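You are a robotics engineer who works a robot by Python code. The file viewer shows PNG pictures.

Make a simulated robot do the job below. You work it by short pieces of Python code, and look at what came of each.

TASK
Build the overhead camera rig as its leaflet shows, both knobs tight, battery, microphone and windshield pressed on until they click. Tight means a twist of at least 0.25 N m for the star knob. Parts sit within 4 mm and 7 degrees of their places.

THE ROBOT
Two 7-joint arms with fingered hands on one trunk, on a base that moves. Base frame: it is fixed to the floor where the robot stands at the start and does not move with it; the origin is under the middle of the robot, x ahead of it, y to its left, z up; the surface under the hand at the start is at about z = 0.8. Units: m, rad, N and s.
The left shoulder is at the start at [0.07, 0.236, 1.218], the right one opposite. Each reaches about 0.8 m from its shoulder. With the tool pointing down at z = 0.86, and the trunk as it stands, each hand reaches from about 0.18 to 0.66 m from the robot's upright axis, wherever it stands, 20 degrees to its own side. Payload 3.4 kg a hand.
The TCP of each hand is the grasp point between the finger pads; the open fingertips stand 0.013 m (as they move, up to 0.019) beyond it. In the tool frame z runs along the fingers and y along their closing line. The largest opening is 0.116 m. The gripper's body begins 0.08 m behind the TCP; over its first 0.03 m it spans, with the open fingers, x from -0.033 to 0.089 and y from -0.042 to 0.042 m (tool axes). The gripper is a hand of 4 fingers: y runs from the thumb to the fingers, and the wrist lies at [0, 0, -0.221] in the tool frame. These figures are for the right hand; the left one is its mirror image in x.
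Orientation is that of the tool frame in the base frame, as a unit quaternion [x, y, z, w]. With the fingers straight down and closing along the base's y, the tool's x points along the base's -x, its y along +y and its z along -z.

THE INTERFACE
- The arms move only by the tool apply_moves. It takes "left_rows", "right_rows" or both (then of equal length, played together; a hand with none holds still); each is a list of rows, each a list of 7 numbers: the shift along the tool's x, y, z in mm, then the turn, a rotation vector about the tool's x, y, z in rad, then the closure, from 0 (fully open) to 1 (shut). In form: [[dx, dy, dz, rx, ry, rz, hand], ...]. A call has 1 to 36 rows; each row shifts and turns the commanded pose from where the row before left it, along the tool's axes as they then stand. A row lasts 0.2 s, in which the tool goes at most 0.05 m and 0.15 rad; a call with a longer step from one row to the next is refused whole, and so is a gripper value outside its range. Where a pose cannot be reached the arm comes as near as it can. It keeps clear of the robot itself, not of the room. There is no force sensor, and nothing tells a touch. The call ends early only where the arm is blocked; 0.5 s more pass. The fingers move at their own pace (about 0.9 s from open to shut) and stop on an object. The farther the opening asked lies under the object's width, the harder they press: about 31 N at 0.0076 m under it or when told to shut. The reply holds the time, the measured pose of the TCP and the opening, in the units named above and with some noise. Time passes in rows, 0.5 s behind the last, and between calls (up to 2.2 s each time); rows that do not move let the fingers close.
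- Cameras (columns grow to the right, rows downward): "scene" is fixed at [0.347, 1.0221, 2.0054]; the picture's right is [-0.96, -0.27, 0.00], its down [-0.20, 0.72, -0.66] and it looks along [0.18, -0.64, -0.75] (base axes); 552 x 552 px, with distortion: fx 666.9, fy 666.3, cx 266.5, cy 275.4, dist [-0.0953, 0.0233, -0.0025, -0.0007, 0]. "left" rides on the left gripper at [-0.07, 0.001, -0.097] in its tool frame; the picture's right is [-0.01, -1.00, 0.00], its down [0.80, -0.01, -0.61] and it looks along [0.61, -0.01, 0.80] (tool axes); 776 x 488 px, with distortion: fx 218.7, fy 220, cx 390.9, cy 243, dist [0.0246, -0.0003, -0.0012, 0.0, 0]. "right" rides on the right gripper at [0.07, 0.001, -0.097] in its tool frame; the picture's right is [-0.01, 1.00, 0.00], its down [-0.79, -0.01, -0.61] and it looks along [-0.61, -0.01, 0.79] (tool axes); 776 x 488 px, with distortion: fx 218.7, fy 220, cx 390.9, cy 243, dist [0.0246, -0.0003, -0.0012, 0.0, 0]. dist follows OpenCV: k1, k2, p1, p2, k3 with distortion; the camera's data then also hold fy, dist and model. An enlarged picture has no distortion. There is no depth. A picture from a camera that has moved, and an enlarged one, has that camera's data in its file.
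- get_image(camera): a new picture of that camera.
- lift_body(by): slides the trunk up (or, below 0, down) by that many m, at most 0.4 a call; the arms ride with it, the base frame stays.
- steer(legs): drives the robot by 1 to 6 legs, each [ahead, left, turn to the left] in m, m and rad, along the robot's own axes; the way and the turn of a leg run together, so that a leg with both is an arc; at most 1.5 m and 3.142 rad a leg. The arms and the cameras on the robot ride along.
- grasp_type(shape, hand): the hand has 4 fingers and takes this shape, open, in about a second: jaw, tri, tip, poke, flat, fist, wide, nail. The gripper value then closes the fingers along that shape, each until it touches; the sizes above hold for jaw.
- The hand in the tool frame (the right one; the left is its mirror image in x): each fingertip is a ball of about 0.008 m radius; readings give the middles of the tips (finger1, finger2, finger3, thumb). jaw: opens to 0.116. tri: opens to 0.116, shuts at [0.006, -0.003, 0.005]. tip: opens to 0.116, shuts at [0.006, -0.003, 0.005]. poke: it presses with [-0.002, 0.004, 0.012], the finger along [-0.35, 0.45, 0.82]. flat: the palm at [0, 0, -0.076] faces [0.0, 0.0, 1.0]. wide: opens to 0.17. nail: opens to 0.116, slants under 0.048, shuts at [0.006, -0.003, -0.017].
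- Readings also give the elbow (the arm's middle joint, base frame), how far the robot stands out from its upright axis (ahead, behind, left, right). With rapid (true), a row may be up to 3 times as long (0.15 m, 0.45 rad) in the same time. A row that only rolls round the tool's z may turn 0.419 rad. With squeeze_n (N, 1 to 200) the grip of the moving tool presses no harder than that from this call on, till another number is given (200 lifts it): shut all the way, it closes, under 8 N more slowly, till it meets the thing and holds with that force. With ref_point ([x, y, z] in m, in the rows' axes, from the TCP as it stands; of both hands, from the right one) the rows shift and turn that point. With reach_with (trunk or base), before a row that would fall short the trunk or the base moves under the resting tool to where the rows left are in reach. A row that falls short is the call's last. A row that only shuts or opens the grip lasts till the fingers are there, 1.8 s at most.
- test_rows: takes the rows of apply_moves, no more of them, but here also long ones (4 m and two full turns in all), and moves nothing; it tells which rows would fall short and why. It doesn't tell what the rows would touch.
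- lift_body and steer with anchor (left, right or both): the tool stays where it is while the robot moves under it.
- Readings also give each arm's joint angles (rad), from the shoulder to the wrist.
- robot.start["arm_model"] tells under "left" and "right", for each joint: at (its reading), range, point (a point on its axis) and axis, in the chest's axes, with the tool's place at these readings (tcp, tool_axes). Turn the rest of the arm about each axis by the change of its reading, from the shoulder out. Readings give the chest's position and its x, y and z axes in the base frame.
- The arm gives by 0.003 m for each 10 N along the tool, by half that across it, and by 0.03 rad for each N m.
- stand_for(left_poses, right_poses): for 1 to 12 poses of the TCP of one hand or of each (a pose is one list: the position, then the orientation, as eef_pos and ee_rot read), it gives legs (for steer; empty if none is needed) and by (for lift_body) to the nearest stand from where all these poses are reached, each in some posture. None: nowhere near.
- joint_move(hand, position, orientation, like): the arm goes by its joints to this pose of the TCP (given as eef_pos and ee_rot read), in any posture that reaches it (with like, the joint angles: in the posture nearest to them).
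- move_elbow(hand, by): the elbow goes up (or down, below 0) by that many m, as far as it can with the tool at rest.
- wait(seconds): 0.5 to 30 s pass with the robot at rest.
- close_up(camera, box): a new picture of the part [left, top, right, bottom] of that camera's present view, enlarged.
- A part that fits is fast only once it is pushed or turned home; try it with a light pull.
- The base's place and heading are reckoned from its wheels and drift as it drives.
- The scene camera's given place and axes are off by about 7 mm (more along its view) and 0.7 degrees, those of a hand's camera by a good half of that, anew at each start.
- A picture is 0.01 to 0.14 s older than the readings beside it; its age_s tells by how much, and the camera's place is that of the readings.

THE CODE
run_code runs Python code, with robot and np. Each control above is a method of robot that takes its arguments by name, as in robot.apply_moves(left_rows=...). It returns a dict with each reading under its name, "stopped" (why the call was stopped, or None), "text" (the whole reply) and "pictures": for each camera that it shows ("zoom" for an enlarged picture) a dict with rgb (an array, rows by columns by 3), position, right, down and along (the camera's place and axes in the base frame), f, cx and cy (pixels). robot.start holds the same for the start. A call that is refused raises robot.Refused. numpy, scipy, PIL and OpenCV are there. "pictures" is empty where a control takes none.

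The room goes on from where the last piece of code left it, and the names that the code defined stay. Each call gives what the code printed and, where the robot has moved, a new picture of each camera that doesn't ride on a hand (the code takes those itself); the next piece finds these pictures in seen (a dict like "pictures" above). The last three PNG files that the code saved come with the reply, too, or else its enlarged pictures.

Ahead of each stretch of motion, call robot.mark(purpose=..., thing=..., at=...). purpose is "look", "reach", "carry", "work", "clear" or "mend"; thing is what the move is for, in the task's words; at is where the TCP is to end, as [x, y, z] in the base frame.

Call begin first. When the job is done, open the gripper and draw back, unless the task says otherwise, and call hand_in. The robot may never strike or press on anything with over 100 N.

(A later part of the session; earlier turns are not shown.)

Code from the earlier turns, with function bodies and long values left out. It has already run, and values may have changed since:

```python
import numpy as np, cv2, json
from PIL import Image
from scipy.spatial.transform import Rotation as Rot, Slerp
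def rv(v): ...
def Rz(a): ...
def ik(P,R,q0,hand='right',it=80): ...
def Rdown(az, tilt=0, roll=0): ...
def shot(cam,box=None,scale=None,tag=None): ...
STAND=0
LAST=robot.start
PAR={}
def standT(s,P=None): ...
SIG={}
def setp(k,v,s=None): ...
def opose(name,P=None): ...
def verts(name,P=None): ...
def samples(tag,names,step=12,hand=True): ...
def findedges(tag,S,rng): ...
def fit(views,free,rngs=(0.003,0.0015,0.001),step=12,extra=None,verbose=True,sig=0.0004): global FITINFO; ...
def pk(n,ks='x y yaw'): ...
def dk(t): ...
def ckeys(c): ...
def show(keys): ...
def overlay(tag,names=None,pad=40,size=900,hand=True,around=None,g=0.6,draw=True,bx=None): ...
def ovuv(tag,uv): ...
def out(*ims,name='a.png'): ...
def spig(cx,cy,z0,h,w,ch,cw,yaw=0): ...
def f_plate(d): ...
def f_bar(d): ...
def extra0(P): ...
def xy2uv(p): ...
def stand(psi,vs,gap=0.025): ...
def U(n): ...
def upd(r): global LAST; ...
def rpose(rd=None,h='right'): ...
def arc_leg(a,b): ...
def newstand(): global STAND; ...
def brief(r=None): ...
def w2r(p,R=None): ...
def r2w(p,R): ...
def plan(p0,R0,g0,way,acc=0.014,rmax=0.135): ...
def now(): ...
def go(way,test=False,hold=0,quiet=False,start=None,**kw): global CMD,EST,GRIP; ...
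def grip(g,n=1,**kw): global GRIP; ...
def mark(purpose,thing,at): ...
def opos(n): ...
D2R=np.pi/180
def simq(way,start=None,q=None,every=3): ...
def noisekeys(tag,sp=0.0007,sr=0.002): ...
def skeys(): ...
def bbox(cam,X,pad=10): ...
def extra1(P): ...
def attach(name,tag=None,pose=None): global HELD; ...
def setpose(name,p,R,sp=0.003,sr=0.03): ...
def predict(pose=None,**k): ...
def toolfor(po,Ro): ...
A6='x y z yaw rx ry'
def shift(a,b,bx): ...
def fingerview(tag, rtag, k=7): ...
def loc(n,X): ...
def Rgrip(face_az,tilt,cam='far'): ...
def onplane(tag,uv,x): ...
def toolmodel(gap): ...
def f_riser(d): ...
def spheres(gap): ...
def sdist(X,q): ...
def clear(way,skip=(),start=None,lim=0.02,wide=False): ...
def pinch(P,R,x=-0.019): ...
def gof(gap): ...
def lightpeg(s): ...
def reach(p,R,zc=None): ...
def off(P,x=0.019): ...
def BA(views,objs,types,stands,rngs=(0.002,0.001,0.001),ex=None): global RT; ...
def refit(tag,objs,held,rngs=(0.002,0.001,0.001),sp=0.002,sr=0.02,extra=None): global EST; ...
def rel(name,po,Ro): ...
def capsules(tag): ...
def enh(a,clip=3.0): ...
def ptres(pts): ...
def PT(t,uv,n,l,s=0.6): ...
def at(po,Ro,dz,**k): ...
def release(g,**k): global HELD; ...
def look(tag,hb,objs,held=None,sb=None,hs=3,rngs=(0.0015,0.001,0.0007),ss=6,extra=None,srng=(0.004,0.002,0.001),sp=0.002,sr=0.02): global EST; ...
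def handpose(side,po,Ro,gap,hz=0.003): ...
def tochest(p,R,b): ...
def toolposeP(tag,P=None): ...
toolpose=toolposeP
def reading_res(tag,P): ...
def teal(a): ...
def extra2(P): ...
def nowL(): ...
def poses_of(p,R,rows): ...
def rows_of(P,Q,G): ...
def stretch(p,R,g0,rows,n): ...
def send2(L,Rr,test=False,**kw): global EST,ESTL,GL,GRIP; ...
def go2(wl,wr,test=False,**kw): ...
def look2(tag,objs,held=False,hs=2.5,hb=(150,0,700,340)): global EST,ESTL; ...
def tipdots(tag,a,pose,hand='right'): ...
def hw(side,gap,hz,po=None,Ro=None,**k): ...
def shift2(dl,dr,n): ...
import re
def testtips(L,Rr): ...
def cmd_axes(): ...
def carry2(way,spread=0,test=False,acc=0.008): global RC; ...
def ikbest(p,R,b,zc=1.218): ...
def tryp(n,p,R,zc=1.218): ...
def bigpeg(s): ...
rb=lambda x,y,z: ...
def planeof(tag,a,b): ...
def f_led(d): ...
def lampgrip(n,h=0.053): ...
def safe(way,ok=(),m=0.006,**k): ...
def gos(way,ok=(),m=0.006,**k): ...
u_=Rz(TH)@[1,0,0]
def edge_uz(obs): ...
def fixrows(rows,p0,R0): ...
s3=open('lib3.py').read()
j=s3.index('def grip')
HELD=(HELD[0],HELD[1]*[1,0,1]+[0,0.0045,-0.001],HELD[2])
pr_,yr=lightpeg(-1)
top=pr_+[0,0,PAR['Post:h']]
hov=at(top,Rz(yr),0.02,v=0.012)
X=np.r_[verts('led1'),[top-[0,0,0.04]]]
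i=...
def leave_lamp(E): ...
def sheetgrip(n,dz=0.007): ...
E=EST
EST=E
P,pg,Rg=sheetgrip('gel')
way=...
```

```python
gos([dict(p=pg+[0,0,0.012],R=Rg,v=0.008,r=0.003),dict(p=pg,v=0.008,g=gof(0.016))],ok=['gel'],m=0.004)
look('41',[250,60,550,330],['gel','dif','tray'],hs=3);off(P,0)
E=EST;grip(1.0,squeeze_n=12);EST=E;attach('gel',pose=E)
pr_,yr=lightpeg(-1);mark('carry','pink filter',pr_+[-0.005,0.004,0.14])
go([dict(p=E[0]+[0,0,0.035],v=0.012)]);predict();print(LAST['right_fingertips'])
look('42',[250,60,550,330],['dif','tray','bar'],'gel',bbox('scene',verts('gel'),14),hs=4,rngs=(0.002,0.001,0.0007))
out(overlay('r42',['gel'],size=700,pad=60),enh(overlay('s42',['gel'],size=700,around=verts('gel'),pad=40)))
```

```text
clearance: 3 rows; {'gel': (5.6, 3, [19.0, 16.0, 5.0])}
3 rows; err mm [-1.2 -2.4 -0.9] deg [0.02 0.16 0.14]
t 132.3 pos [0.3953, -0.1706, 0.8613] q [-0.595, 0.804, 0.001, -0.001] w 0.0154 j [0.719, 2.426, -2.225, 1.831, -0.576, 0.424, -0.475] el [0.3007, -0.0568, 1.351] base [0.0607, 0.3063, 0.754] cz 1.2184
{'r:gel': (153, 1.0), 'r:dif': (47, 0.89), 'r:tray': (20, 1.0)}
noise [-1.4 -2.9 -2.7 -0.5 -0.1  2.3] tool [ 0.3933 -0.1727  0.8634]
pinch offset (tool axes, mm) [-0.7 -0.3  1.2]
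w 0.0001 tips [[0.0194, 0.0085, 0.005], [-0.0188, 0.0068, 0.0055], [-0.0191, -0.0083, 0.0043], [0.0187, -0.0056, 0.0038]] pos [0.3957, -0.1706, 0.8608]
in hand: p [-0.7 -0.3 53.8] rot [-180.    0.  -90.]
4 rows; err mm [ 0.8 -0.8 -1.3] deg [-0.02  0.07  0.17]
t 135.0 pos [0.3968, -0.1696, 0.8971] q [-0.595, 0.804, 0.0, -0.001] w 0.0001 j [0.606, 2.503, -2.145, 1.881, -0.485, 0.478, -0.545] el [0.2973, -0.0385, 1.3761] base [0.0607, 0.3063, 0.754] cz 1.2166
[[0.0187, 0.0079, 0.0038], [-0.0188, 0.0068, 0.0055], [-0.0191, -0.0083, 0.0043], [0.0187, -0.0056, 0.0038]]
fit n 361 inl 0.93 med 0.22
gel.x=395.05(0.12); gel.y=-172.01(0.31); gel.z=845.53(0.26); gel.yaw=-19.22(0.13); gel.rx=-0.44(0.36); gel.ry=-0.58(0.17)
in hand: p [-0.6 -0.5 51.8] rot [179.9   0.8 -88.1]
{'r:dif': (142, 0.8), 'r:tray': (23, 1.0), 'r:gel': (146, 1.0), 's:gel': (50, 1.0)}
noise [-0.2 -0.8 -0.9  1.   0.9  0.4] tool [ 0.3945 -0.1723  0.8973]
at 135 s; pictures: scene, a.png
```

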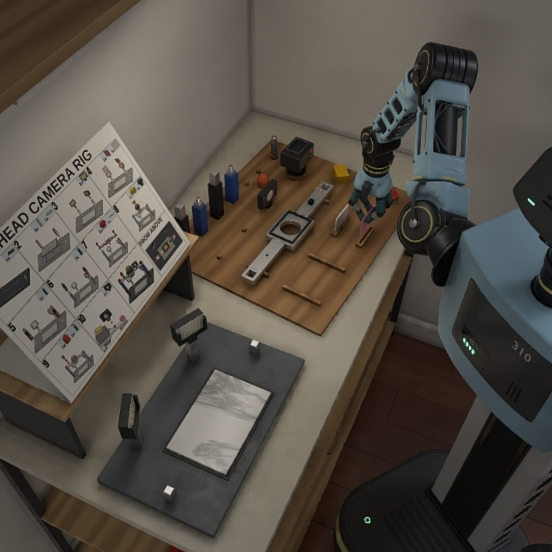

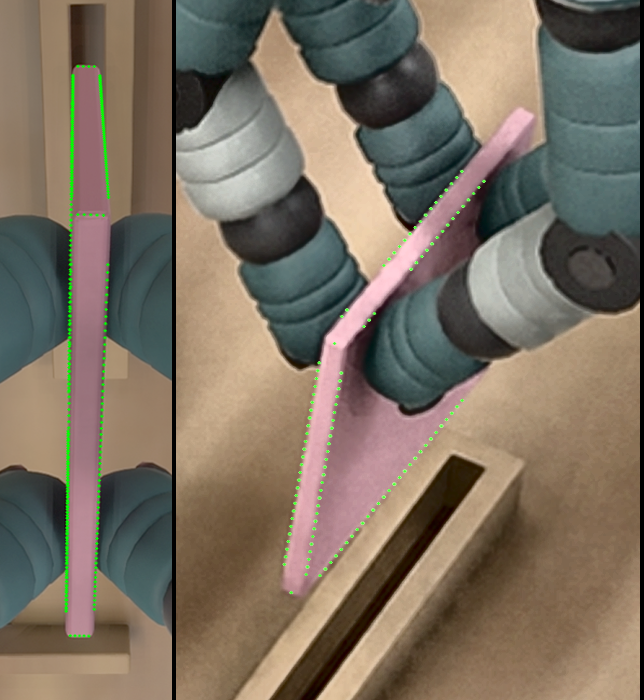

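```python
def slot(n):
    R,p=opose(n);return p+R@[PAR['Led:bx']-PAR['Led:bt']/2-PAR['Led:g']/2+0.0001,0,PAR['Led:z1']],R
def relloc(name,po,Ro):
    R,p=opose(name);print(name,'vs place, place axes: mm',np.round(1000*Ro.T@(p-po),2),'deg',np.round(np.degrees(Rot.from_matrix(Ro.T@R).as_rotvec()),2))
setpose('led1',pr_+[0,0,PAR['Post:h']],Rz(yr),sp=0.001,sr=0.015);ps,Rs_=slot('led1');hov=at(ps,Rs_,0.047,v=0.012)
way=[dict(p=[0.50,-0.13,0.95],r=0.08),dict(p=[0.61,0.13,1.01],R=hov['R'],r=0.1),dict(p=hov['p']+[-0.015,-0.015,0.012],v=0.03,r=0.015),hov]
gos(way,m=0.003);predict()
def look_pair(tag,held,base,objs=['plate','tile'],hb=[230,0,560,360],hs=4):
    global EST
    look(tag,hb,objs,held,bbox('scene',np.r_[verts(held),verts(base)],8),hs=hs)
    fit({'r'+tag:objs+[held,base],'s'+tag:[held,base]},noisekeys('r'+tag)+pk(held,A6)+pk(base,A6),extra=lambda P:reading_res('r'+tag,P)*0.7,rngs=(0.0015,0.001,0.0006));attach(held,'r'+tag);EST=toolpose('r'+tag);show(pk(base,A6))
look_pair('43','gel','led1');ps,Rs_=slot('led1');relloc('gel',ps,Rs_);X=np.r_[verts('gel'),verts('led1')]
out(overlay('r43',['gel','led1'],size=800,pad=40),enh(overlay('s43',['gel','led1'],size=600,around=X,pad=20)))
```

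```text
clearance: 19 rows; {'held-dif': (17.8, 3, ''), 'held-led1': (3.9, 19, '')}
drift fix [-0.3 -2.  -0.1]
19 rows; err mm [0.6 2.4 0.6] deg [-0.15  0.12  0.05]
t 139.4 pos [0.6867, 0.2936, 1.0043] q [-0.473, 0.881, 0.006, -0.004] w 0.0004 j [-0.469, 2.227, 0.042, 1.663, -0.948, 1.08, 1.442] el [0.4901, 0.0954, 1.3538] base [0.0607, 0.3063, 0.754] cz 1.217
fit n 726 inl 0.96 med 0.23
gel.x=686.03(0.12); gel.y=289.00(0.20); gel.z=952.30(0.27); gel.yaw=-35.43(0.10); gel.rx=-0.14(0.26); gel.ry=-0.31(0.19)
in hand: p [-0.7 -1.1 51.6] rot [-179.8    1.2  -88.2]
{'r:plate': (261, 0.98), 'r:tile': (207, 0.87), 'r:gel': (207, 1.0), 's:gel': (51, 0.98)}
noise [-1.1 -0.6 -1.   0.2  0.2  0.4] tool [0.6854 0.2886 1.0039]
fit n 1272 inl 0.96 med 0.26
in hand: p [-0.6 -1.1 51.7] rot [-179.9    1.2  -88.3]
led1.x=690.37(0.11); led1.y=284.33(0.16); led1.z=886.40(0.20); led1.yaw=-35.33(0.09); led1.rx=0.06(0.18); led1.ry=-0.15(0.15)
gel vs place, place axes: mm [ 0.27  1.38 47.11] deg [-0.13 -0.2  -0.07]
at 139 s; pictures: scene, a.png
```

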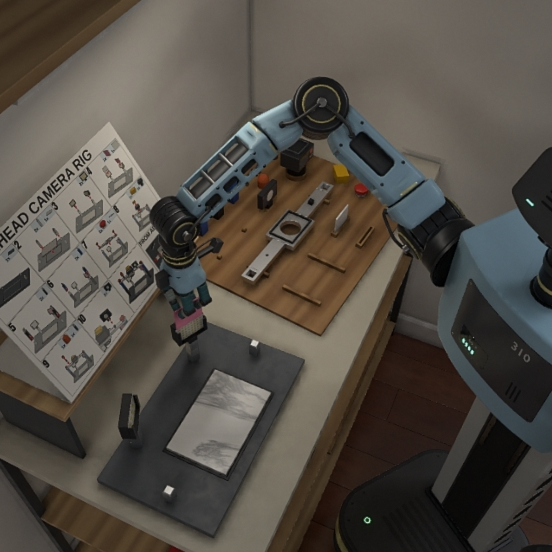

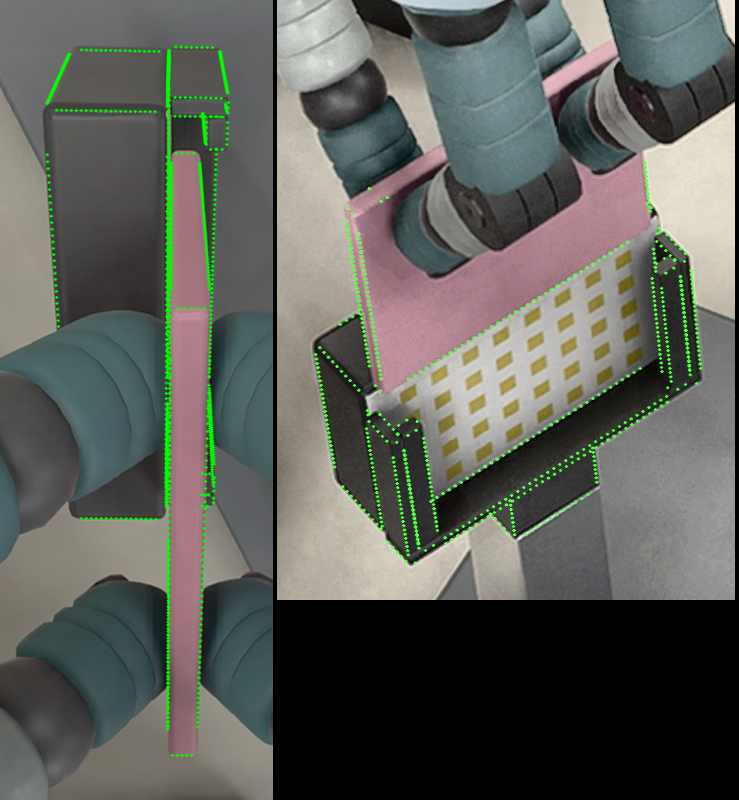

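```python
gos([at(ps,Rs_,0.0455,v=0.002,r=0.0005),at(ps,Rs_,0.040,v=0.003)],ok=['held-led1'],m=0.003);predict()
look_pair('44','gel','led1');ps,Rs_=slot('led1');relloc('gel',ps,Rs_);X=np.r_[verts('gel'),verts('led1')]
out(overlay('r44',['gel','led1'],size=600,pad=40),enh(overlay('s44',['gel','led1'],size=600,around=X,pad=20)))
```

```text
clearance: 3 rows; {'held-led1': (0.8, 2, '')}
3 rows; err mm [-1.3 -0.1  0.1] deg [-0.23 -0.14 -0.09]
t 140.3 pos [0.685, 0.292, 0.9968] q [-0.473, 0.881, 0.006, -0.004] w 0.0004 j [-0.48, 2.222, 0.037, 1.669, -0.955, 1.063, 1.443] el [0.4913, 0.0979, 1.3549] base [0.0607, 0.3063, 0.754] cz 1.217
fit n 648 inl 0.95 med 0.28
gel.x=685.30(0.12); gel.y=287.57(0.20); gel.z=945.65(0.26); gel.yaw=-35.35(0.10); gel.rx=-0.28(0.25); gel.ry=-0.32(0.19)
in hand: p [-0.5 -1.2 51.6] rot [-180.     1.3  -88.3]
{'r:plate': (228, 0.98), 'r:tile': (161, 0.84), 'r:gel': (207, 1.0), 's:gel': (52, 0.98)}
noise [-1.5  0.7 -0.6 -0.1 -0.3  0.2] tool [0.6846 0.2874 0.9973]
fit n 1200 inl 0.96 med 0.26
in hand: p [-0.4 -1.2 51.7] rot [-180.     1.3  -88.4]
led1.x=690.29(0.11); led1.y=284.39(0.16); led1.z=886.59(0.19); led1.yaw=-35.31(0.09); led1.rx=-0.06(0.17); led1.ry=-0.16(0.15)
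gel vs place, place axes: mm [ 0.64 -0.3  40.31] deg [-0.15 -0.22 -0.02]
at 140 s; pictures: scene, a.png
```

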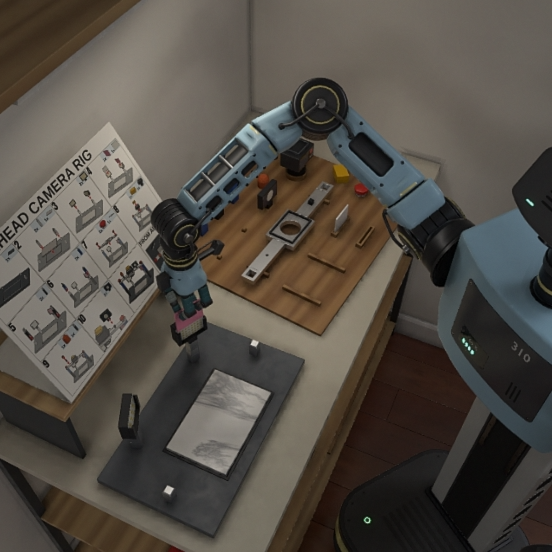

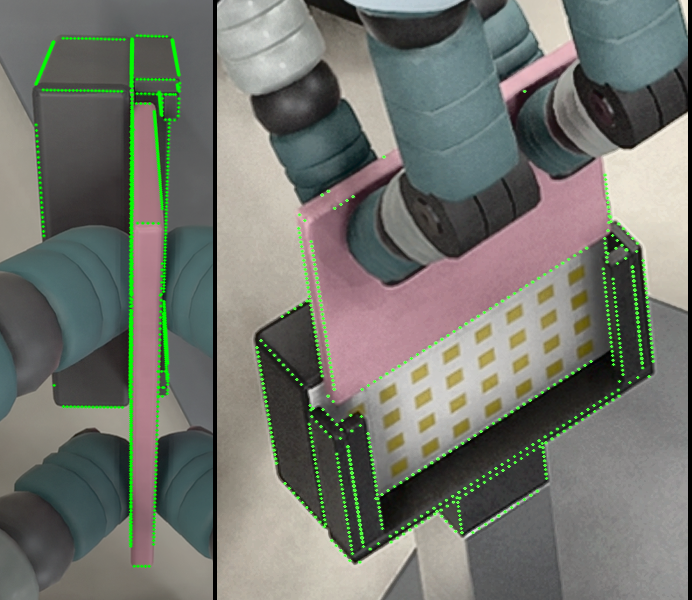

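```python
p,R=EST;dn=-Rs_[:,2]
go([dict(p=p+0.007*dn-0.0003*Rs_[:,0],v=0.003,r=0),dict(p=p+0.0345*dn-0.0004*Rs_[:,0],v=0.008)]);predict()
look_pair('45','gel','led1');ps,Rs_=slot('led1');relloc('gel',ps,Rs_);X=np.r_[verts('gel'),verts('led1')]
out(overlay('r45',['gel','led1'],size=500,pad=40),enh(overlay('s45',[],size=500,around=X,pad=20)))
```

```text
6 rows; err mm [-1.3 -1.8  0.5] deg [ 0.03 -0.15  0.01]
t 142.0 pos [0.6848, 0.2905, 0.9633] q [-0.473, 0.881, 0.006, -0.003] w 0.0 j [-0.574, 2.217, 0.049, 1.667, -0.976, 0.979, 1.457] el [0.5022, 0.0981, 1.3416] base [0.0607, 0.3063, 0.754] cz 1.2171
fit n 557 inl 0.96 med 0.27
gel.x=684.05(0.23); gel.y=287.89(0.33); gel.z=912.22(0.26); gel.yaw=-35.38(0.12); gel.rx=-0.08(0.37); gel.ry=-0.54(0.30)
in hand: p [-0.7 -1.3 51.6] rot [-179.7    1.3  -88.3]
{'r:plate': (214, 0.97), 'r:tile': (139, 0.9), 'r:gel': (169, 1.0), 's:gel': (35, 0.91)}
noise [ 0.   0.5 -0.2  0.9  0.8 -1. ] tool [0.6831 0.2877 0.9638]
fit n 1123 inl 0.92 med 0.3
in hand: p [-0.7 -1.3 51.7] rot [-179.8    1.3  -88.3]
led1.x=690.23(0.11); led1.y=283.95(0.17); led1.z=886.91(0.22); led1.yaw=-35.47(0.09); led1.rx=-0.16(0.18); led1.ry=-0.56(0.17)
gel vs place, place axes: mm [-0.72 -0.2   6.61] deg [-0.02  0.08  0.09]
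at 142 s; pictures: scene, a.png
```

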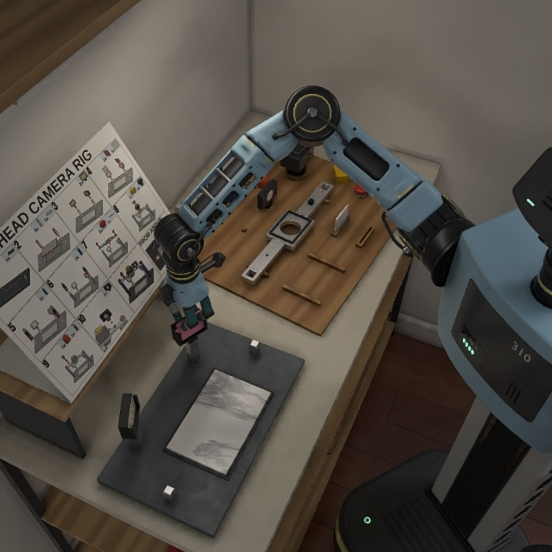

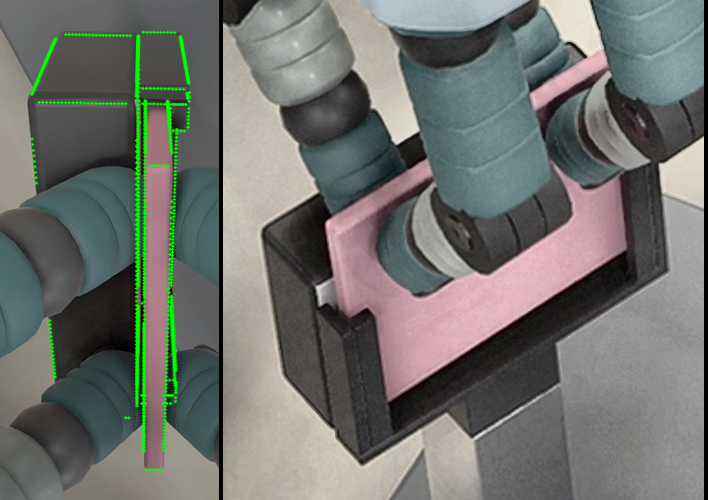

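```python
E=EST;mark('clear','pink filter',E[0]+[0,0,0.04]);release(gof(0.02));EST=E;setpose('gel',ps,Rs_)
P,pg,Rg=sheetgrip('dif')
way=[dict(p=E[0]+[-0.002,0.001,0.025],v=0.012,r=0.01),dict(p=[0.61,0.15,0.99],r=0.05),dict(p=[0.53,-0.14,0.94],R=Rg,r=0.1),dict(p=pg+[0.003,0,0.045],r=0.02),dict(p=pg+[0,0,0.022],v=0.015)]
mark('reach','white diffuser',pg);gos(way,ok=['led1','gel','dif'],m=0.003)
look('46',[150,0,630,400],['dif','tray','bar'],hs=2.5);off(P,0)
shot('scene',bbox('scene',np.r_[verts('gel'),verts('led1')],10),6,'s46');setpose('led1',pr_+[0,0,PAR['Post:h']],Rz(yr),sp=0.001,sr=0.01);setpose('gel',*slot('led1'),sp=0.001,sr=0.01);SIG['gel.z']=0.005
fit({'s46':['gel','led1']},pk('gel',A6)+pk('led1',A6),rngs=(0.002,0.001));relloc('gel',*slot('led1'))
out(overlay('r46',size=500),enh(overlay('s46',['gel','led1'],size=500)))
```

```text
w 0.0195 tips [[0.0195, 0.0077, 0.0007], [-0.0191, 0.0063, 0.001], [-0.0193, -0.0098, 0.0007], [0.0193, -0.0128, 0.0023]] pos [0.6837, 0.2925, 0.9621]
clearance: 19 rows; {'led1': (4.8, 1, [-19.0, -18.0, 5.0]), 'gel': (5.8, 1, [-19.0, -18.0, 5.0]), 'riser': (15.4, 1, [-19.0, -44.0, -37.0]), 'dif': (13.5, 19, [19.0, 18.0, 5.0])}
drift fix [ 0.6 -0.7 -4.1]
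19 rows; err mm [-0.9  0.   0.2] deg [0.46 0.34 0.1 ]
t 147.9 pos [0.4625, -0.1888, 0.8845] q [-0.595, 0.803, 0.005, 0.0] w 0.0205 j [0.925, 2.438, -2.063, 1.646, -0.904, 0.724, -0.194] el [0.2831, -0.0696, 1.3242] base [0.0607, 0.3063, 0.754] cz 1.2179
{'r:dif': (89, 1.0), 'r:tray': (43, 1.0), 'r:bar': (277, 0.99)}
noise [-1.2  1.8  0.2  0.4  0.7  0.6] tool [ 0.4605 -0.1918  0.885 ]
pinch offset (tool axes, mm) [ 1.1 -0.6 22.7]
fit n 270 inl 0.84 med 0.51
gel vs place, place axes: mm [-1.14 -0.16  0.72] deg [-1.69  0.3  -0.1 ]
at 148 s; pictures: scene, a.png
```

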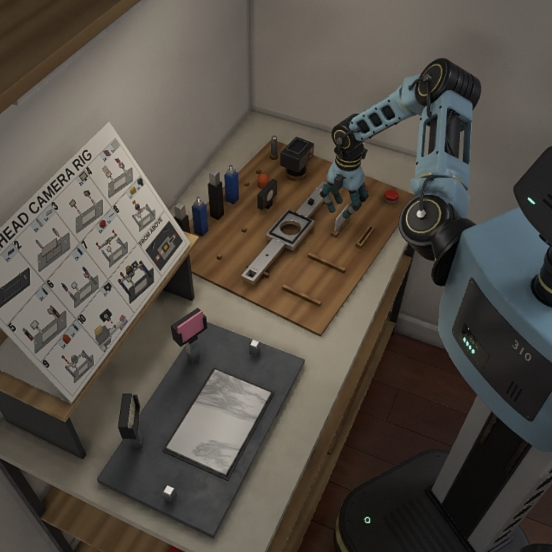

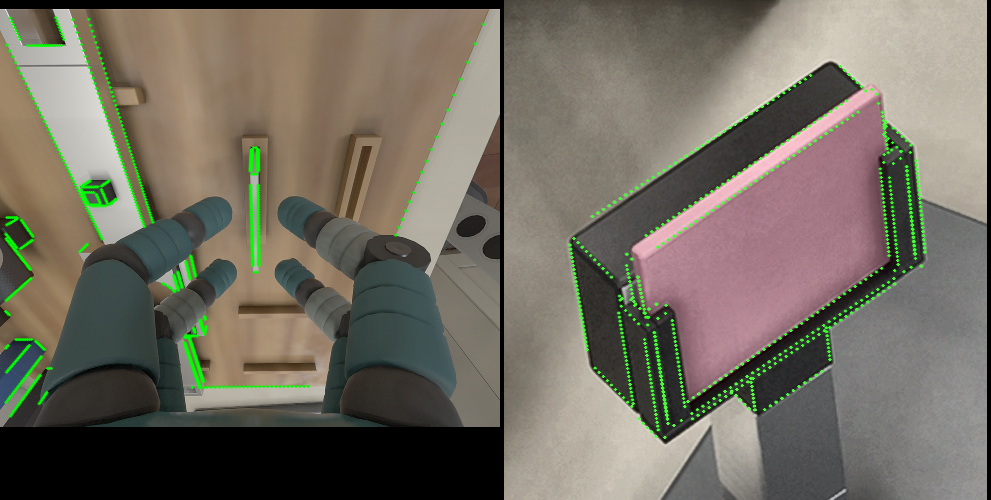

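```python
setpose('led1',pr_+[0,0,PAR['Post:h']],Rz(yr));setpose('gel',*slot('led1'))
gos([dict(p=pg+[0,0,0.012],R=Rg,v=0.008,r=0.003),dict(p=pg,v=0.008,g=gof(0.016))],ok=['dif'],m=0.004)
look('47',[250,60,550,330],['dif','tray','bar'],hs=3);off(P,0)
E=EST;grip(1.0,squeeze_n=12);EST=E;attach('dif',pose=E);HELD=('dif',np.array([HELD[1][0],-0.001,HELD[1][2]-0.001]),Rot.from_euler('xyz',[180,0.8,-88.5],degrees=True).as_matrix())
pl,yl=lightpeg(1);setpose('led2',pl+[0,0,PAR['Post:h']],Rz(yl),sp=0.001,sr=0.015);ps,Rs_=slot('led2');hov=at(ps,Rs_,0.048,v=0.012)
mark('carry','white diffuser',hov['p']-[0,0,0.042])
way=[dict(p=E[0]+[0,0,0.04],v=0.015,r=0.012),dict(p=[0.55,-0.1,0.96],r=0.08),dict(p=[0.61,0.28,1.02],R=Rdown(yl+np.pi/2-0.15),r=0.1),dict(p=hov['p']+[-0.025,-0.015,0.01],R=hov['R'],v=0.035,r=0.015),hov]
simq(way,every=5)
gos(way,ok=['held-tray'],m=0.003);predict()
look('48',[230,0,560,360],['plate','tile'],'dif',bbox('scene',np.r_[verts('dif'),verts('led2')],8),hs=4,rngs=(0.0025,0.0015,0.001,0.0007))
def pairfit(tag,held,base,objs=['plate','tile']):
    global EST
    fit({'r'+tag:objs+[held,base],'s'+tag:[held,base]},noisekeys('r'+tag)+pk(held,A6)+pk(base,A6),extra=lambda P:reading_res('r'+tag,P)*0.7,rngs=(0.0015,0.001,0.0006));attach(held,'r'+tag);EST=toolpose('r'+tag);show(pk(base,A6))
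pairfit('48','dif','led2');ps,Rs_=slot('led2');relloc('dif',ps,Rs_);X=np.r_[verts('dif'),verts('led2')]
out(overlay('r48',['dif','led2'],size=800,pad=40),enh(overlay('s48',['dif','led2'],size=600,around=X,pad=20)))
```

```text
clearance: 3 rows; {'dif': (5.6, 3, [-19.0, -16.0, 5.0])}
3 rows; err mm [-1.1 -0.5 -1.6] deg [ 0.04 -0.25  0.1 ]
t 149.0 pos [0.4623, -0.1893, 0.8607] q [-0.595, 0.803, -0.001, 0.002] w 0.0161 j [0.965, 2.389, -2.128, 1.618, -0.909, 0.665, -0.192] el [0.292, -0.0771, 1.3115] base [0.0607, 0.3063, 0.754] cz 1.2179
{'r:dif': (107, 1.0), 'r:tray': (1, 1.0), 'r:bar': (82, 0.94)}
noise [ 1.2 -0.5 -0.5  0.7  1.  -0.6] tool [ 0.461  -0.1927  0.8617]
pinch offset (tool axes, mm) [ 0.3  0.3 -0.6]
w 0.0 tips [[0.0197, 0.0086, 0.0037], [-0.0191, 0.0076, 0.0035], [-0.019, -0.0071, 0.0039], [0.0187, -0.0058, 0.0039]] pos [0.4623, -0.1893, 0.8608]
in hand: p [ 0.4  0.5 52.1] rot [179.9  -0.3 -89.9]
5 [ 0.505 -0.147  0.93 ] [ 0.74  2.46 -1.81  1.79 -0.9   0.76 -0.01] el [ 0.3  -0.06  1.36] 0.0
10 [0.57 0.03 0.98] [ 0.44  2.46 -1.22  2.1  -0.97  0.81  0.46] el [ 0.34 -0.01  1.4 ] 0.0
15 [0.602 0.225 1.01 ] [ 0.04  2.28 -0.42  2.09 -1.03  0.98  0.87] el [0.43 0.03 1.39] 0.0001
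20 [0.659 0.396 1.017] [-0.75  2.44  0.36  1.55 -0.87  1.11  0.83] el [0.5  0.17 1.36] 0.0001
25 [0.715 0.498 1.007] [-1.12  2.54  0.77  1.12 -0.98  1.24  0.74] el [0.52 0.23 1.3 ] 0.0321
26 [0.723 0.503 1.004] [-1.12  2.54  0.75  1.12 -0.98  1.22  0.73] el [0.52 0.23 1.3 ] 0.0399
clearance: 26 rows; {'held-tray': (6.6, 1, ''), 'held-led2': (4.9, 26, '')}
Traceback (most recent call last):
  File "code93", line 10, in <module>
    gos(way,ok=['held-tray'],m=0.003);predict()
    ~~~^^^^^^^^^^^^^^^^^^^^^^^^^^^^^^
  File "code78", line 9, in gos
    def gos(way,ok=(),m=0.006,**k): safe(way,ok,m);return go(way,**k)
                                    ~~~~^^^^^^^^^^
  File "code78", line 8, in safe
    if bad or 'every row' not in t: raise Exception(str(bad)+t[:400])
                                    ^^^^^^^^^^^^^^^^^^^^^^^^^^^^^^^^^
Exception: {}right hand would fall short: row 24, 25, 26 (row 24: joint 1, 2 at its end (1 is at the shoulder); short by 0.013 m and 0.0 rad; another posture of the arm reaches the last pose; with reach_with the robot looks for a place from which the rows are in reach)
right fingertips at the last pose, as now bent (base frame): [[0.723, 0.484, 1.0], [0.713, 0.52, 1.0], [0.728, 0.525, 1.0], [0.738, 0.488, 1.0]
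at 150 s; pictures: scene, 793_zoom.png, 794_zoom.png, 795_zoom.png
```

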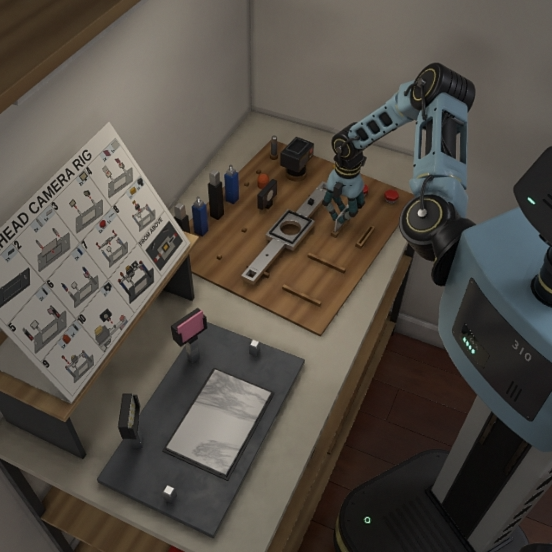

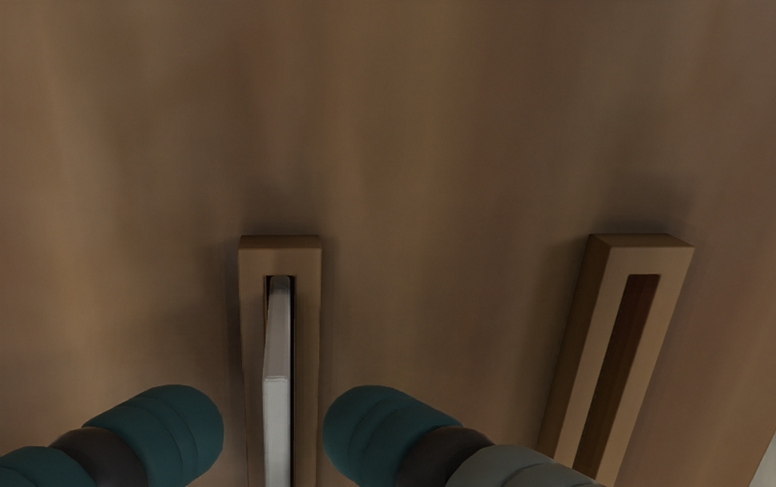

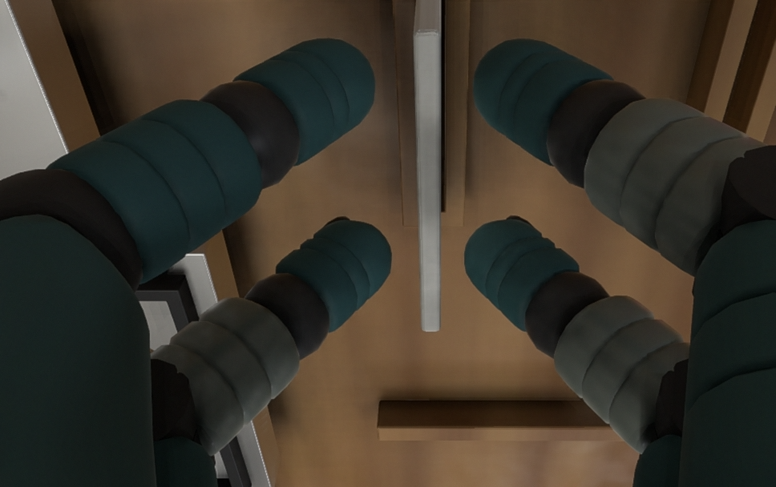

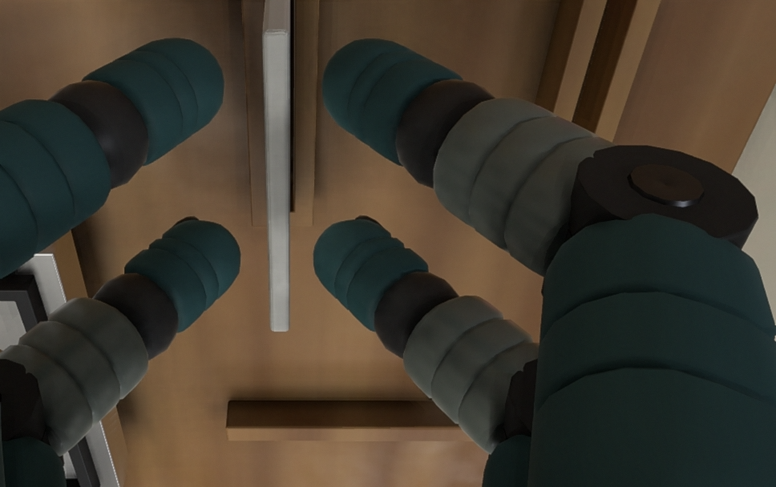

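```python
def blank(): Image.new('RGB',(8,8)).save('a.png')
for A in ([0.60,-0.17,0.95],[0.64,-0.16,0.97]):
    way=[dict(p=E[0]+[0,0,0.04],v=0.015,r=0.012),dict(p=A,r=0.1),dict(p=[0.635,0.28,1.02],R=Rdown(yl+np.pi/2-0.15),r=0.1),dict(p=hov['p']+[-0.025,-0.015,0.01],R=hov['R'],v=0.035,r=0.015),hov]
    simq(way,every=6);clear(way);rows=go(way,test=True)
```

```text
6 [ 0.556 -0.173  0.935] [ 0.79  2.32 -1.76  1.52 -0.87  0.9  -0.05] el [ 0.33 -0.06  1.33] 0.0
12 [0.616 0.036 0.982] [ 0.49  2.3  -1.14  1.93 -1.04  0.95  0.47] el [ 0.37 -0.03  1.37] 0.0
18 [0.638 0.265 1.014] [-0.18  1.98 -0.02  1.9  -1.24  1.26  0.96] el [0.47 0.03 1.32] 0.0
24 [0.69  0.462 1.015] [-1.08  2.54  0.71  1.15 -0.95  1.28  0.76] el [0.52 0.23 1.31] 0.0
28 [0.723 0.503 1.004] [-1.12  2.54  0.75  1.12 -0.98  1.22  0.73] el [0.52 0.23 1.3 ] 0.0399
clearance: 28 rows; {'held-tray': (6.4, 1, ''), 'held-gel': (16.5, 19, ''), 'held-led2': (4.9, 28, '')}
drift fix [ 2.2 -2.6  0.7]
28 rows: every row is in reach
right fingertips at the last pose, as now bent (base frame): [[0.721, 0.486, 1.0], [0.711, 0.523, 1.0], [0.726, 0.527, 1.0], [0.735, 0.491, 1.0]]
6 [ 0.561 -0.174  0.94 ] [ 0.78  2.31 -1.74  1.51 -0.86  0.92 -0.05] el [ 0.33 -0.06  1.33] 0.0
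12 [0.638 0.019 0.99 ] [ 0.51  2.25 -1.13  1.8  -1.03  1.02  0.42] el [ 0.38 -0.03  1.36] 0.0
18 [0.64  0.256 1.015] [-0.11  1.92 -0.06  1.9  -1.28  1.31  0.95] el [0.47 0.02 1.31] 0.0
24 [0.689 0.459 1.015] [-1.07  2.54  0.69  1.17 -0.93  1.27  0.75] el [0.52 0.22 1.31] 0.0
28 [0.723 0.503 1.004] [-1.12  2.54  0.75  1.12 -0.98  1.22  0.73] el [0.52 0.23 1.3 ] 0.0399
clearance: 28 rows; {'held-tray': (6.5, 1, ''), 'held-gel': (15.9, 19, ''), 'held-led2': (4.9, 28, '')}
drift fix [ 2.5 -2.6  0.7]
28 rows: every row is in reach
right fingertips at the last pose, as now bent (base frame): [[0.721, 0.486, 1.0], [0.711, 0.523, 1.0], [0.726, 0.527, 1.0], [0.736, 0.491, 1.0]]
at 150 s; pictures: scene
```

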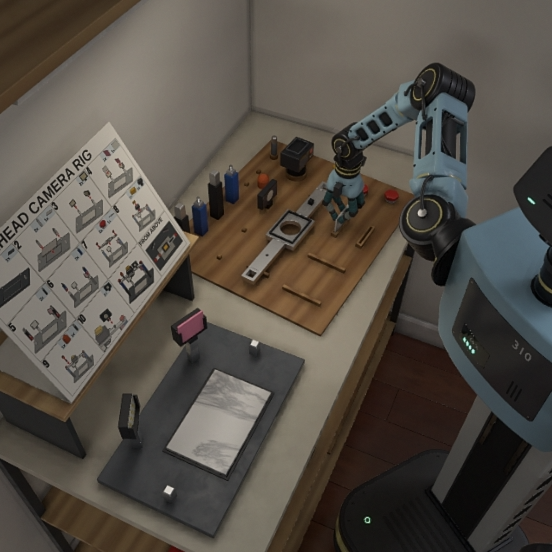

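```python
way=[dict(p=E[0]+[0,0,0.04],v=0.015,r=0.012),dict(p=[0.62,-0.165,0.96],r=0.1),dict(p=[0.635,0.28,1.025],R=Rdown(yl+np.pi/2-0.15),r=0.1),dict(p=hov['p']+[-0.025,-0.015,0.01],R=hov['R'],v=0.035,r=0.015),hov]
gos(way,ok=['held-tray'],m=0.003);predict()
look('48',[230,0,560,360],['plate','tile'],'dif',bbox('scene',np.r_[verts('dif'),verts('led2')],8),hs=4,rngs=(0.0025,0.0015,0.001,0.0007))
def pairfit(tag,held,base,objs=['plate','tile']):
    global EST
    fit({'r'+tag:objs+[held,base],'s'+tag:[held,base]},noisekeys('r'+tag)+pk(held,A6)+pk(base,A6),extra=lambda P:reading_res('r'+tag,P)*0.7,rngs=(0.0015,0.001,0.0006));attach(held,'r'+tag);EST=toolpose('r'+tag);show(pk(base,A6))
pairfit('48','dif','led2');ps,Rs_=slot('led2');relloc('dif',ps,Rs_);X=np.r_[verts('dif'),verts('led2')]
out(overlay('r48',['dif','led2'],size=800,pad=40),enh(overlay('s48',['dif','led2'],size=600,around=X,pad=20)))
```

```text
clearance: 28 rows; {'held-tray': (6.5, 1, ''), 'held-gel': (17.9, 19, ''), 'held-led2': (4.9, 28, '')}
drift fix [ 1.7 -2.6  0.5]
28 rows; err mm [ 0.6 -0.5  0.7] deg [-0.14 -0.09 -0.52]
t 157.7 pos [0.7247, 0.507, 1.0047] q [0.801, -0.599, -0.003, 0.006] w 0.0 j [1.335, 0.433, -0.831, 0.731, -2.197, 1.813, 0.607] el [0.5206, 0.2864, 1.1752] base [0.0607, 0.3063, 0.754] cz 1.2155
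fit n 607 inl 0.97 med 0.27
dif.x=723.43(0.18); dif.y=503.12(0.34); dif.z=949.11(0.40); dif.yaw=15.41(0.14); dif.rx=0.26(0.37); dif.ry=1.35(0.19)
in hand: p [-0.4  0.7 55.6] rot [-179.1   -0.5  -89.2]
{'r:plate': (257, 0.93), 'r:tile': (147, 1.0), 'r:dif': (145, 0.97), 's:dif': (58, 1.0)}
noise [-1.6 -0.2 -1.9  0.2  0.   1. ] tool [0.7249 0.5033 1.0047]
fit n 1072 inl 0.96 med 0.29
in hand: p [-0.3  0.8 55.8] rot [-179.2   -0.5  -89.3]
led2.x=729.41(0.12); led2.y=503.52(0.21); led2.z=886.74(0.27); led2.yaw=15.42(0.09); led2.rx=-0.17(0.21); led2.ry=0.13(0.14)
dif vs place, place axes: mm [ 0.33  0.93 43.39] deg [0.65 1.12 0.09]
at 158 s; pictures: scene, a.png
```

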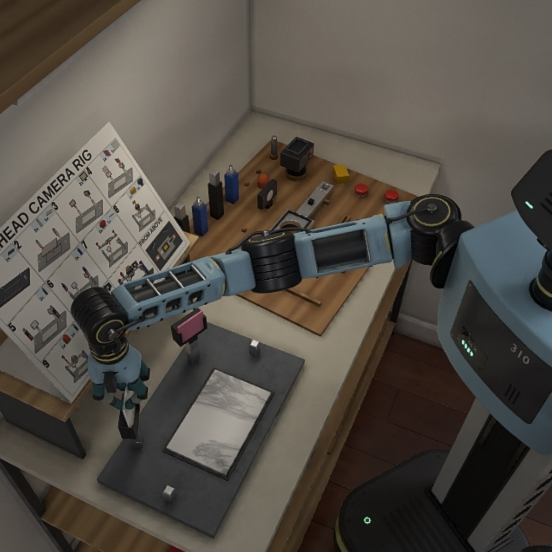

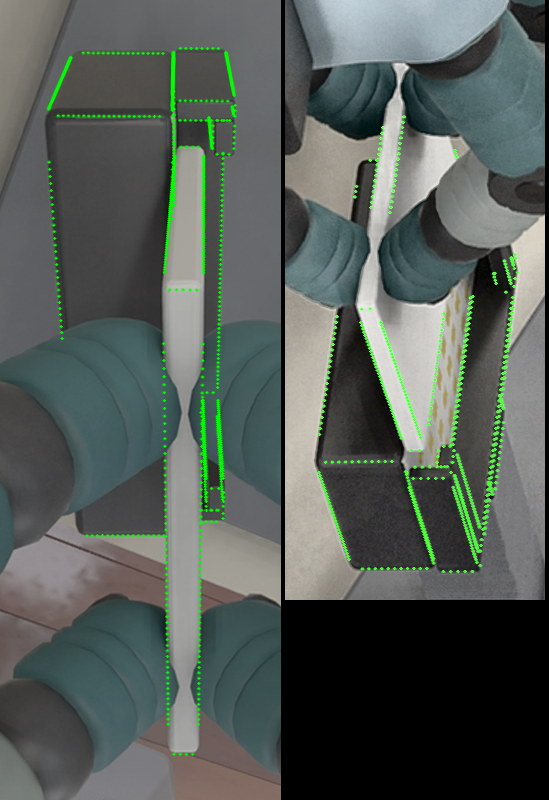

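```python
o_=ps+0.0003*Rs_[:,0]
go([at(o_,Rs_@rv([0.004,0.008,0]),0.040,v=0.003,r=0.0005),at(o_,Rs_,0.032,v=0.004,r=0),at(ps,Rs_,0.002,v=0.010)]);predict();print(LAST['right_fingertips'])
look('49',[230,0,560,360],['plate','tile'],'dif',bbox('scene',np.r_[verts('dif'),verts('led2')],8),hs=3,rngs=(0.0025,0.0015,0.001,0.0007))
pairfit('49','dif','led2');ps,Rs_=slot('led2');relloc('dif',ps,Rs_);X=np.r_[verts('dif'),verts('led2')]
out(overlay('r49',[],size=500,around=X,pad=40),enh(overlay('s49',[],size=500,around=X,pad=20)))
```

```text
7 rows; err mm [-2.1 -1.7 -0.4] deg [0.17 0.33 0.17]
t 159.5 pos [0.7226, 0.5056, 0.9629] q [0.801, -0.599, 0.005, 0.003] w 0.0 j [1.253, 0.449, -0.848, 0.773, -2.203, 1.74, 0.628] el [0.5174, 0.2785, 1.1549] base [0.0607, 0.3063, 0.754] cz 1.2155
[[0.0188, 0.0085, 0.0046], [-0.0191, 0.0076, 0.0035], [-0.0186, -0.0061, 0.0034], [0.0187, -0.0058, 0.0039]]
fit n 476 inl 0.98 med 0.38
dif.x=722.84(0.29); dif.y=501.36(0.69); dif.z=908.77(0.48); dif.yaw=15.68(0.17); dif.rx=-0.70(0.67); dif.ry=0.20(0.29)
in hand: p [ 0.5  0.6 55. ] rot [-179.8   -0.5  -89.4]
{'r:plate': (236, 0.96), 'r:tile': (127, 1.0), 'r:dif': (80, 0.99), 's:dif': (33, 1.0)}
noise [-0.7  0.8 -0.7  0.7 -0.3  0.3] tool [0.723  0.5027 0.9638]
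fit n 911 inl 0.97 med 0.39
in hand: p [ 0.3  0.6 55.1] rot [-179.6   -0.5  -89.4]
led2.x=729.33(0.13); led2.y=503.72(0.23); led2.z=886.79(0.31); led2.yaw=15.38(0.09); led2.rx=0.16(0.22); led2.ry=-0.06(0.15)
dif vs place, place axes: mm [-0.49 -0.3   3.17] deg [-0.58  0.47  0.35]
at 159 s; pictures: scene, a.png
```

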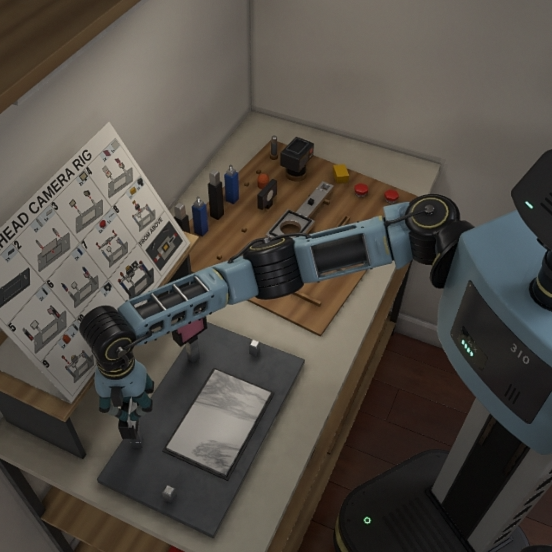

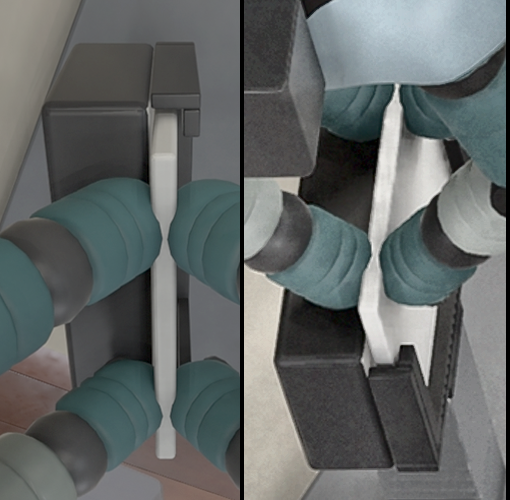

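```python
E=EST;mark('clear','white diffuser',E[0]+[0,0,0.04]);release(gof(0.02),n=3);EST=E;setpose('led2',pl+[0,0,PAR['Post:h']],Rz(yl));setpose('dif',*slot('led2'))
def simpose(q,pa,Ra,pb,Rb,n=12):
    C=np.array(LAST['chest axes']).T;c=np.array(LAST['chest position']);d=Rot.from_matrix(Rb@Ra.T).as_rotvec()
    for s in np.linspace(0,1,n):
        pr,Rr=w2r(pa+(pb-pa)*s,rv(d*s)@Ra);q,e=ik(C.T@(pr-c),C.T@Rr,q,it=30)
    return q,round(e,4)
py_=PAR['plate.yaw'];ty=PAR['tray.yaw']
for n,h,s,dz,tl in (('black2',0.1,1,0,17),('black1',0.1,-1,0,20),('blue2',0.08,1,0.11,20),('blue1',0.08,-1,0.11,25)):
    R=Rgrip(ty,tl*D2R);p=pinch(opos(n)+[0,0,h],R,0.019);q,e=simpose(np.array([1.2,1.85,-1.75,1.1,-1.4,0.75,-1.2]),p,R,p,R,1);print(n,np.round(q,2),e,reach(p,R))
    for a in (0,90,-90,175):
        R2=Rgrip(py_+a*D2R,tl*D2R);p2=pinch(bigpeg(s)+[0,0,h+dz+0.02],R2,0.019);q2,e=simpose(q,p,R,p2,R2);print('   ',a,np.round(q2,2),e)
blank()
```

```text
w 0.0203 tips [[0.0187, 0.0176, 0.0038], [-0.019, 0.018, 0.0037], [-0.0187, -0.018, 0.0039], [0.0186, -0.0181, 0.0056]] pos [0.7226, 0.5056, 0.9628]
black2 [ 1.15  1.7  -1.56  1.18 -1.53  0.96 -0.99] 0.0 0.511
    0 [ 1.35  0.37 -1.42  1.16 -2.08  1.58  0.13] 0.0002
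    90 [ 1.32  0.71 -1.41  1.37 -1.75  1.23 -1.57] 0.0001
    -90 [ 1.42  0.02 -1.36  0.36 -1.94  1.75  1.25] 0.0416
    175 [ 1.38  0.24 -1.21  0.41 -1.67  1.62  2.74] 0.0141
black1 [ 1.24  1.87 -1.8   1.05 -1.25  0.81 -1.4 ] 0.0001 0.528
    0 [ 1.01  1.75 -1.36  2.48 -2.13  1.36  0.22] 0.0092
    90 [ 1.22  2.07 -1.59  2.28 -1.48  0.9  -2.09] 0.0
    -90 [ 1.08  1.37 -1.27  2.01 -1.74  1.8   1.56] 0.0
    175 [ 1.09  1.62 -1.33  1.82 -1.28  1.46  2.73] 0.0
blue2 [ 1.19  1.79 -1.75  1.16 -1.41  0.78 -1.14] 0.0001 0.514
    0 [ 1.46  0.37 -1.34  1.22 -2.09  1.77  0.12] 0.0
    90 [ 1.42  0.76 -1.31  1.45 -1.7   1.37 -1.55] 0.0001
    -90 [ 1.57  0.02 -1.32  0.36 -1.96  1.94  1.23] 0.0477
    175 [ 1.52  0.25 -1.15  0.41 -1.65  1.8   2.77] 0.0162
blue1 [ 1.4   1.89 -2.09  0.9  -0.99  0.66 -1.7 ] 0.0 0.545
    0 [ 0.53  1.87 -0.55  2.48 -1.79  1.45  0.17] 0.0306
    90 [ 1.23  2.22 -1.34  2.31 -1.19  1.04 -2.19] 0.0
    -90 [ 1.94  1.32 -1.96  1.99 -1.49  1.95  1.59] 0.0
    175 [ 0.9   1.64 -0.91  1.77 -1.13  1.73  2.76] 0.0
at 162 s; pictures: scene, a.png
```

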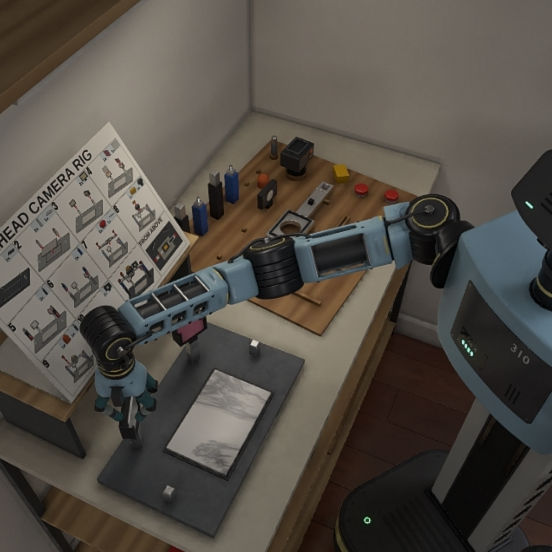

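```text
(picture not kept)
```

```python
def upgrip(n,h,tl):
    Rg=Rgrip(ty,tl*D2R);P=opos(n)+[0,0,h];return P,pinch(P,Rg,0.019),Rg
P,pg,Rg=upgrip('black2',0.096,15)
way=[dict(p=E[0]+[-0.002,0,0.025],v=0.012,r=0.01),dict(p=[0.62,0.40,1.01],r=0.06),dict(p=[0.62,0.05,1.02],R=Rdown(2.2),r=0.1,g=gof(0.04)),dict(p=pg+[-0.04,-0.012,0.09],R=Rg,r=0.04),dict(p=pg+[0,0,0.062],v=0.02)]
simq(way,every=6);clear([dict(p=pg,g=gof(0.04))],start=(pg+[0,0,0.06],Rg))
mark('reach','black upright',pg);gos(way,ok=['led2','dif'],m=0.008)
look('50',[200,0,600,380],['black2','blue2','tray','bar','black1'],hs=2.5);off(P)
out(overlay('r50',size=600))
```

```text
6 [0.639 0.413 1.006] [ 0.95  0.85 -0.67  1.62 -1.99  1.98  0.96] el [0.53 0.16 1.12] 0.0
12 [0.62  0.186 1.016] [ 0.49  2.04 -0.68  2.03 -1.26  1.27  0.41] el [ 0.42 -0.02  1.32] 0.0
18 [0.693 0.01  1.006] [ 0.69  2.13 -1.11  1.68 -1.27  1.12 -0.59] el [ 0.39 -0.04  1.32] 0.0
24 [ 0.799 -0.015  0.966] [ 0.67  1.77 -1.02  1.19 -1.43  1.09 -1.04] el [ 0.45 -0.02  1.25] 0.0
clearance: 4 rows; {'black2': (-0.4, 2, [19.0, 23.0, 5.0]), 'blue2': (15.7, 4, [19.0, 28.0, 5.0])}
clearance: 24 rows; {'led2': (5.5, 1, [-19.0, -18.0, 5.0]), 'dif': (6.9, 1, [-19.0, -18.0, 5.0]), 'riser': (15.4, 1, [19.0, -44.0, -37.0]), 'black2': (16.1, 24, [19.0, 28.0, 5.0])}
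drift fix [ 1.  -0.7 -3.2]
24 rows; err mm [0.6 1.1 0.2] deg [ 0.38 -0.04  0.07]
t 167.8 pos [0.8016, -0.0093, 0.9663] q [0.981, -0.147, 0.129, 0.016] w 0.0381 j [0.887, 1.756, -1.182, 1.197, -1.482, 1.119, -1.035] el [0.4457, -0.0255, 1.2416] base [0.0607, 0.3063, 0.754] cz 1.2171
{'r:black2': (161, 0.99), 'r:blue2': (124, 0.81), 'r:tray': (80, 0.96), 'r:bar': (89, 0.99), 'r:black1': (125, 1.0)}
noise [ 0.6  0.2 -2.   0.6 -1.  -1. ] tool [ 0.7995 -0.0141  0.9655]
pinch offset (tool axes, mm) [-16.3   1.7  59.2]
at 168 s; pictures: scene, a.png
```

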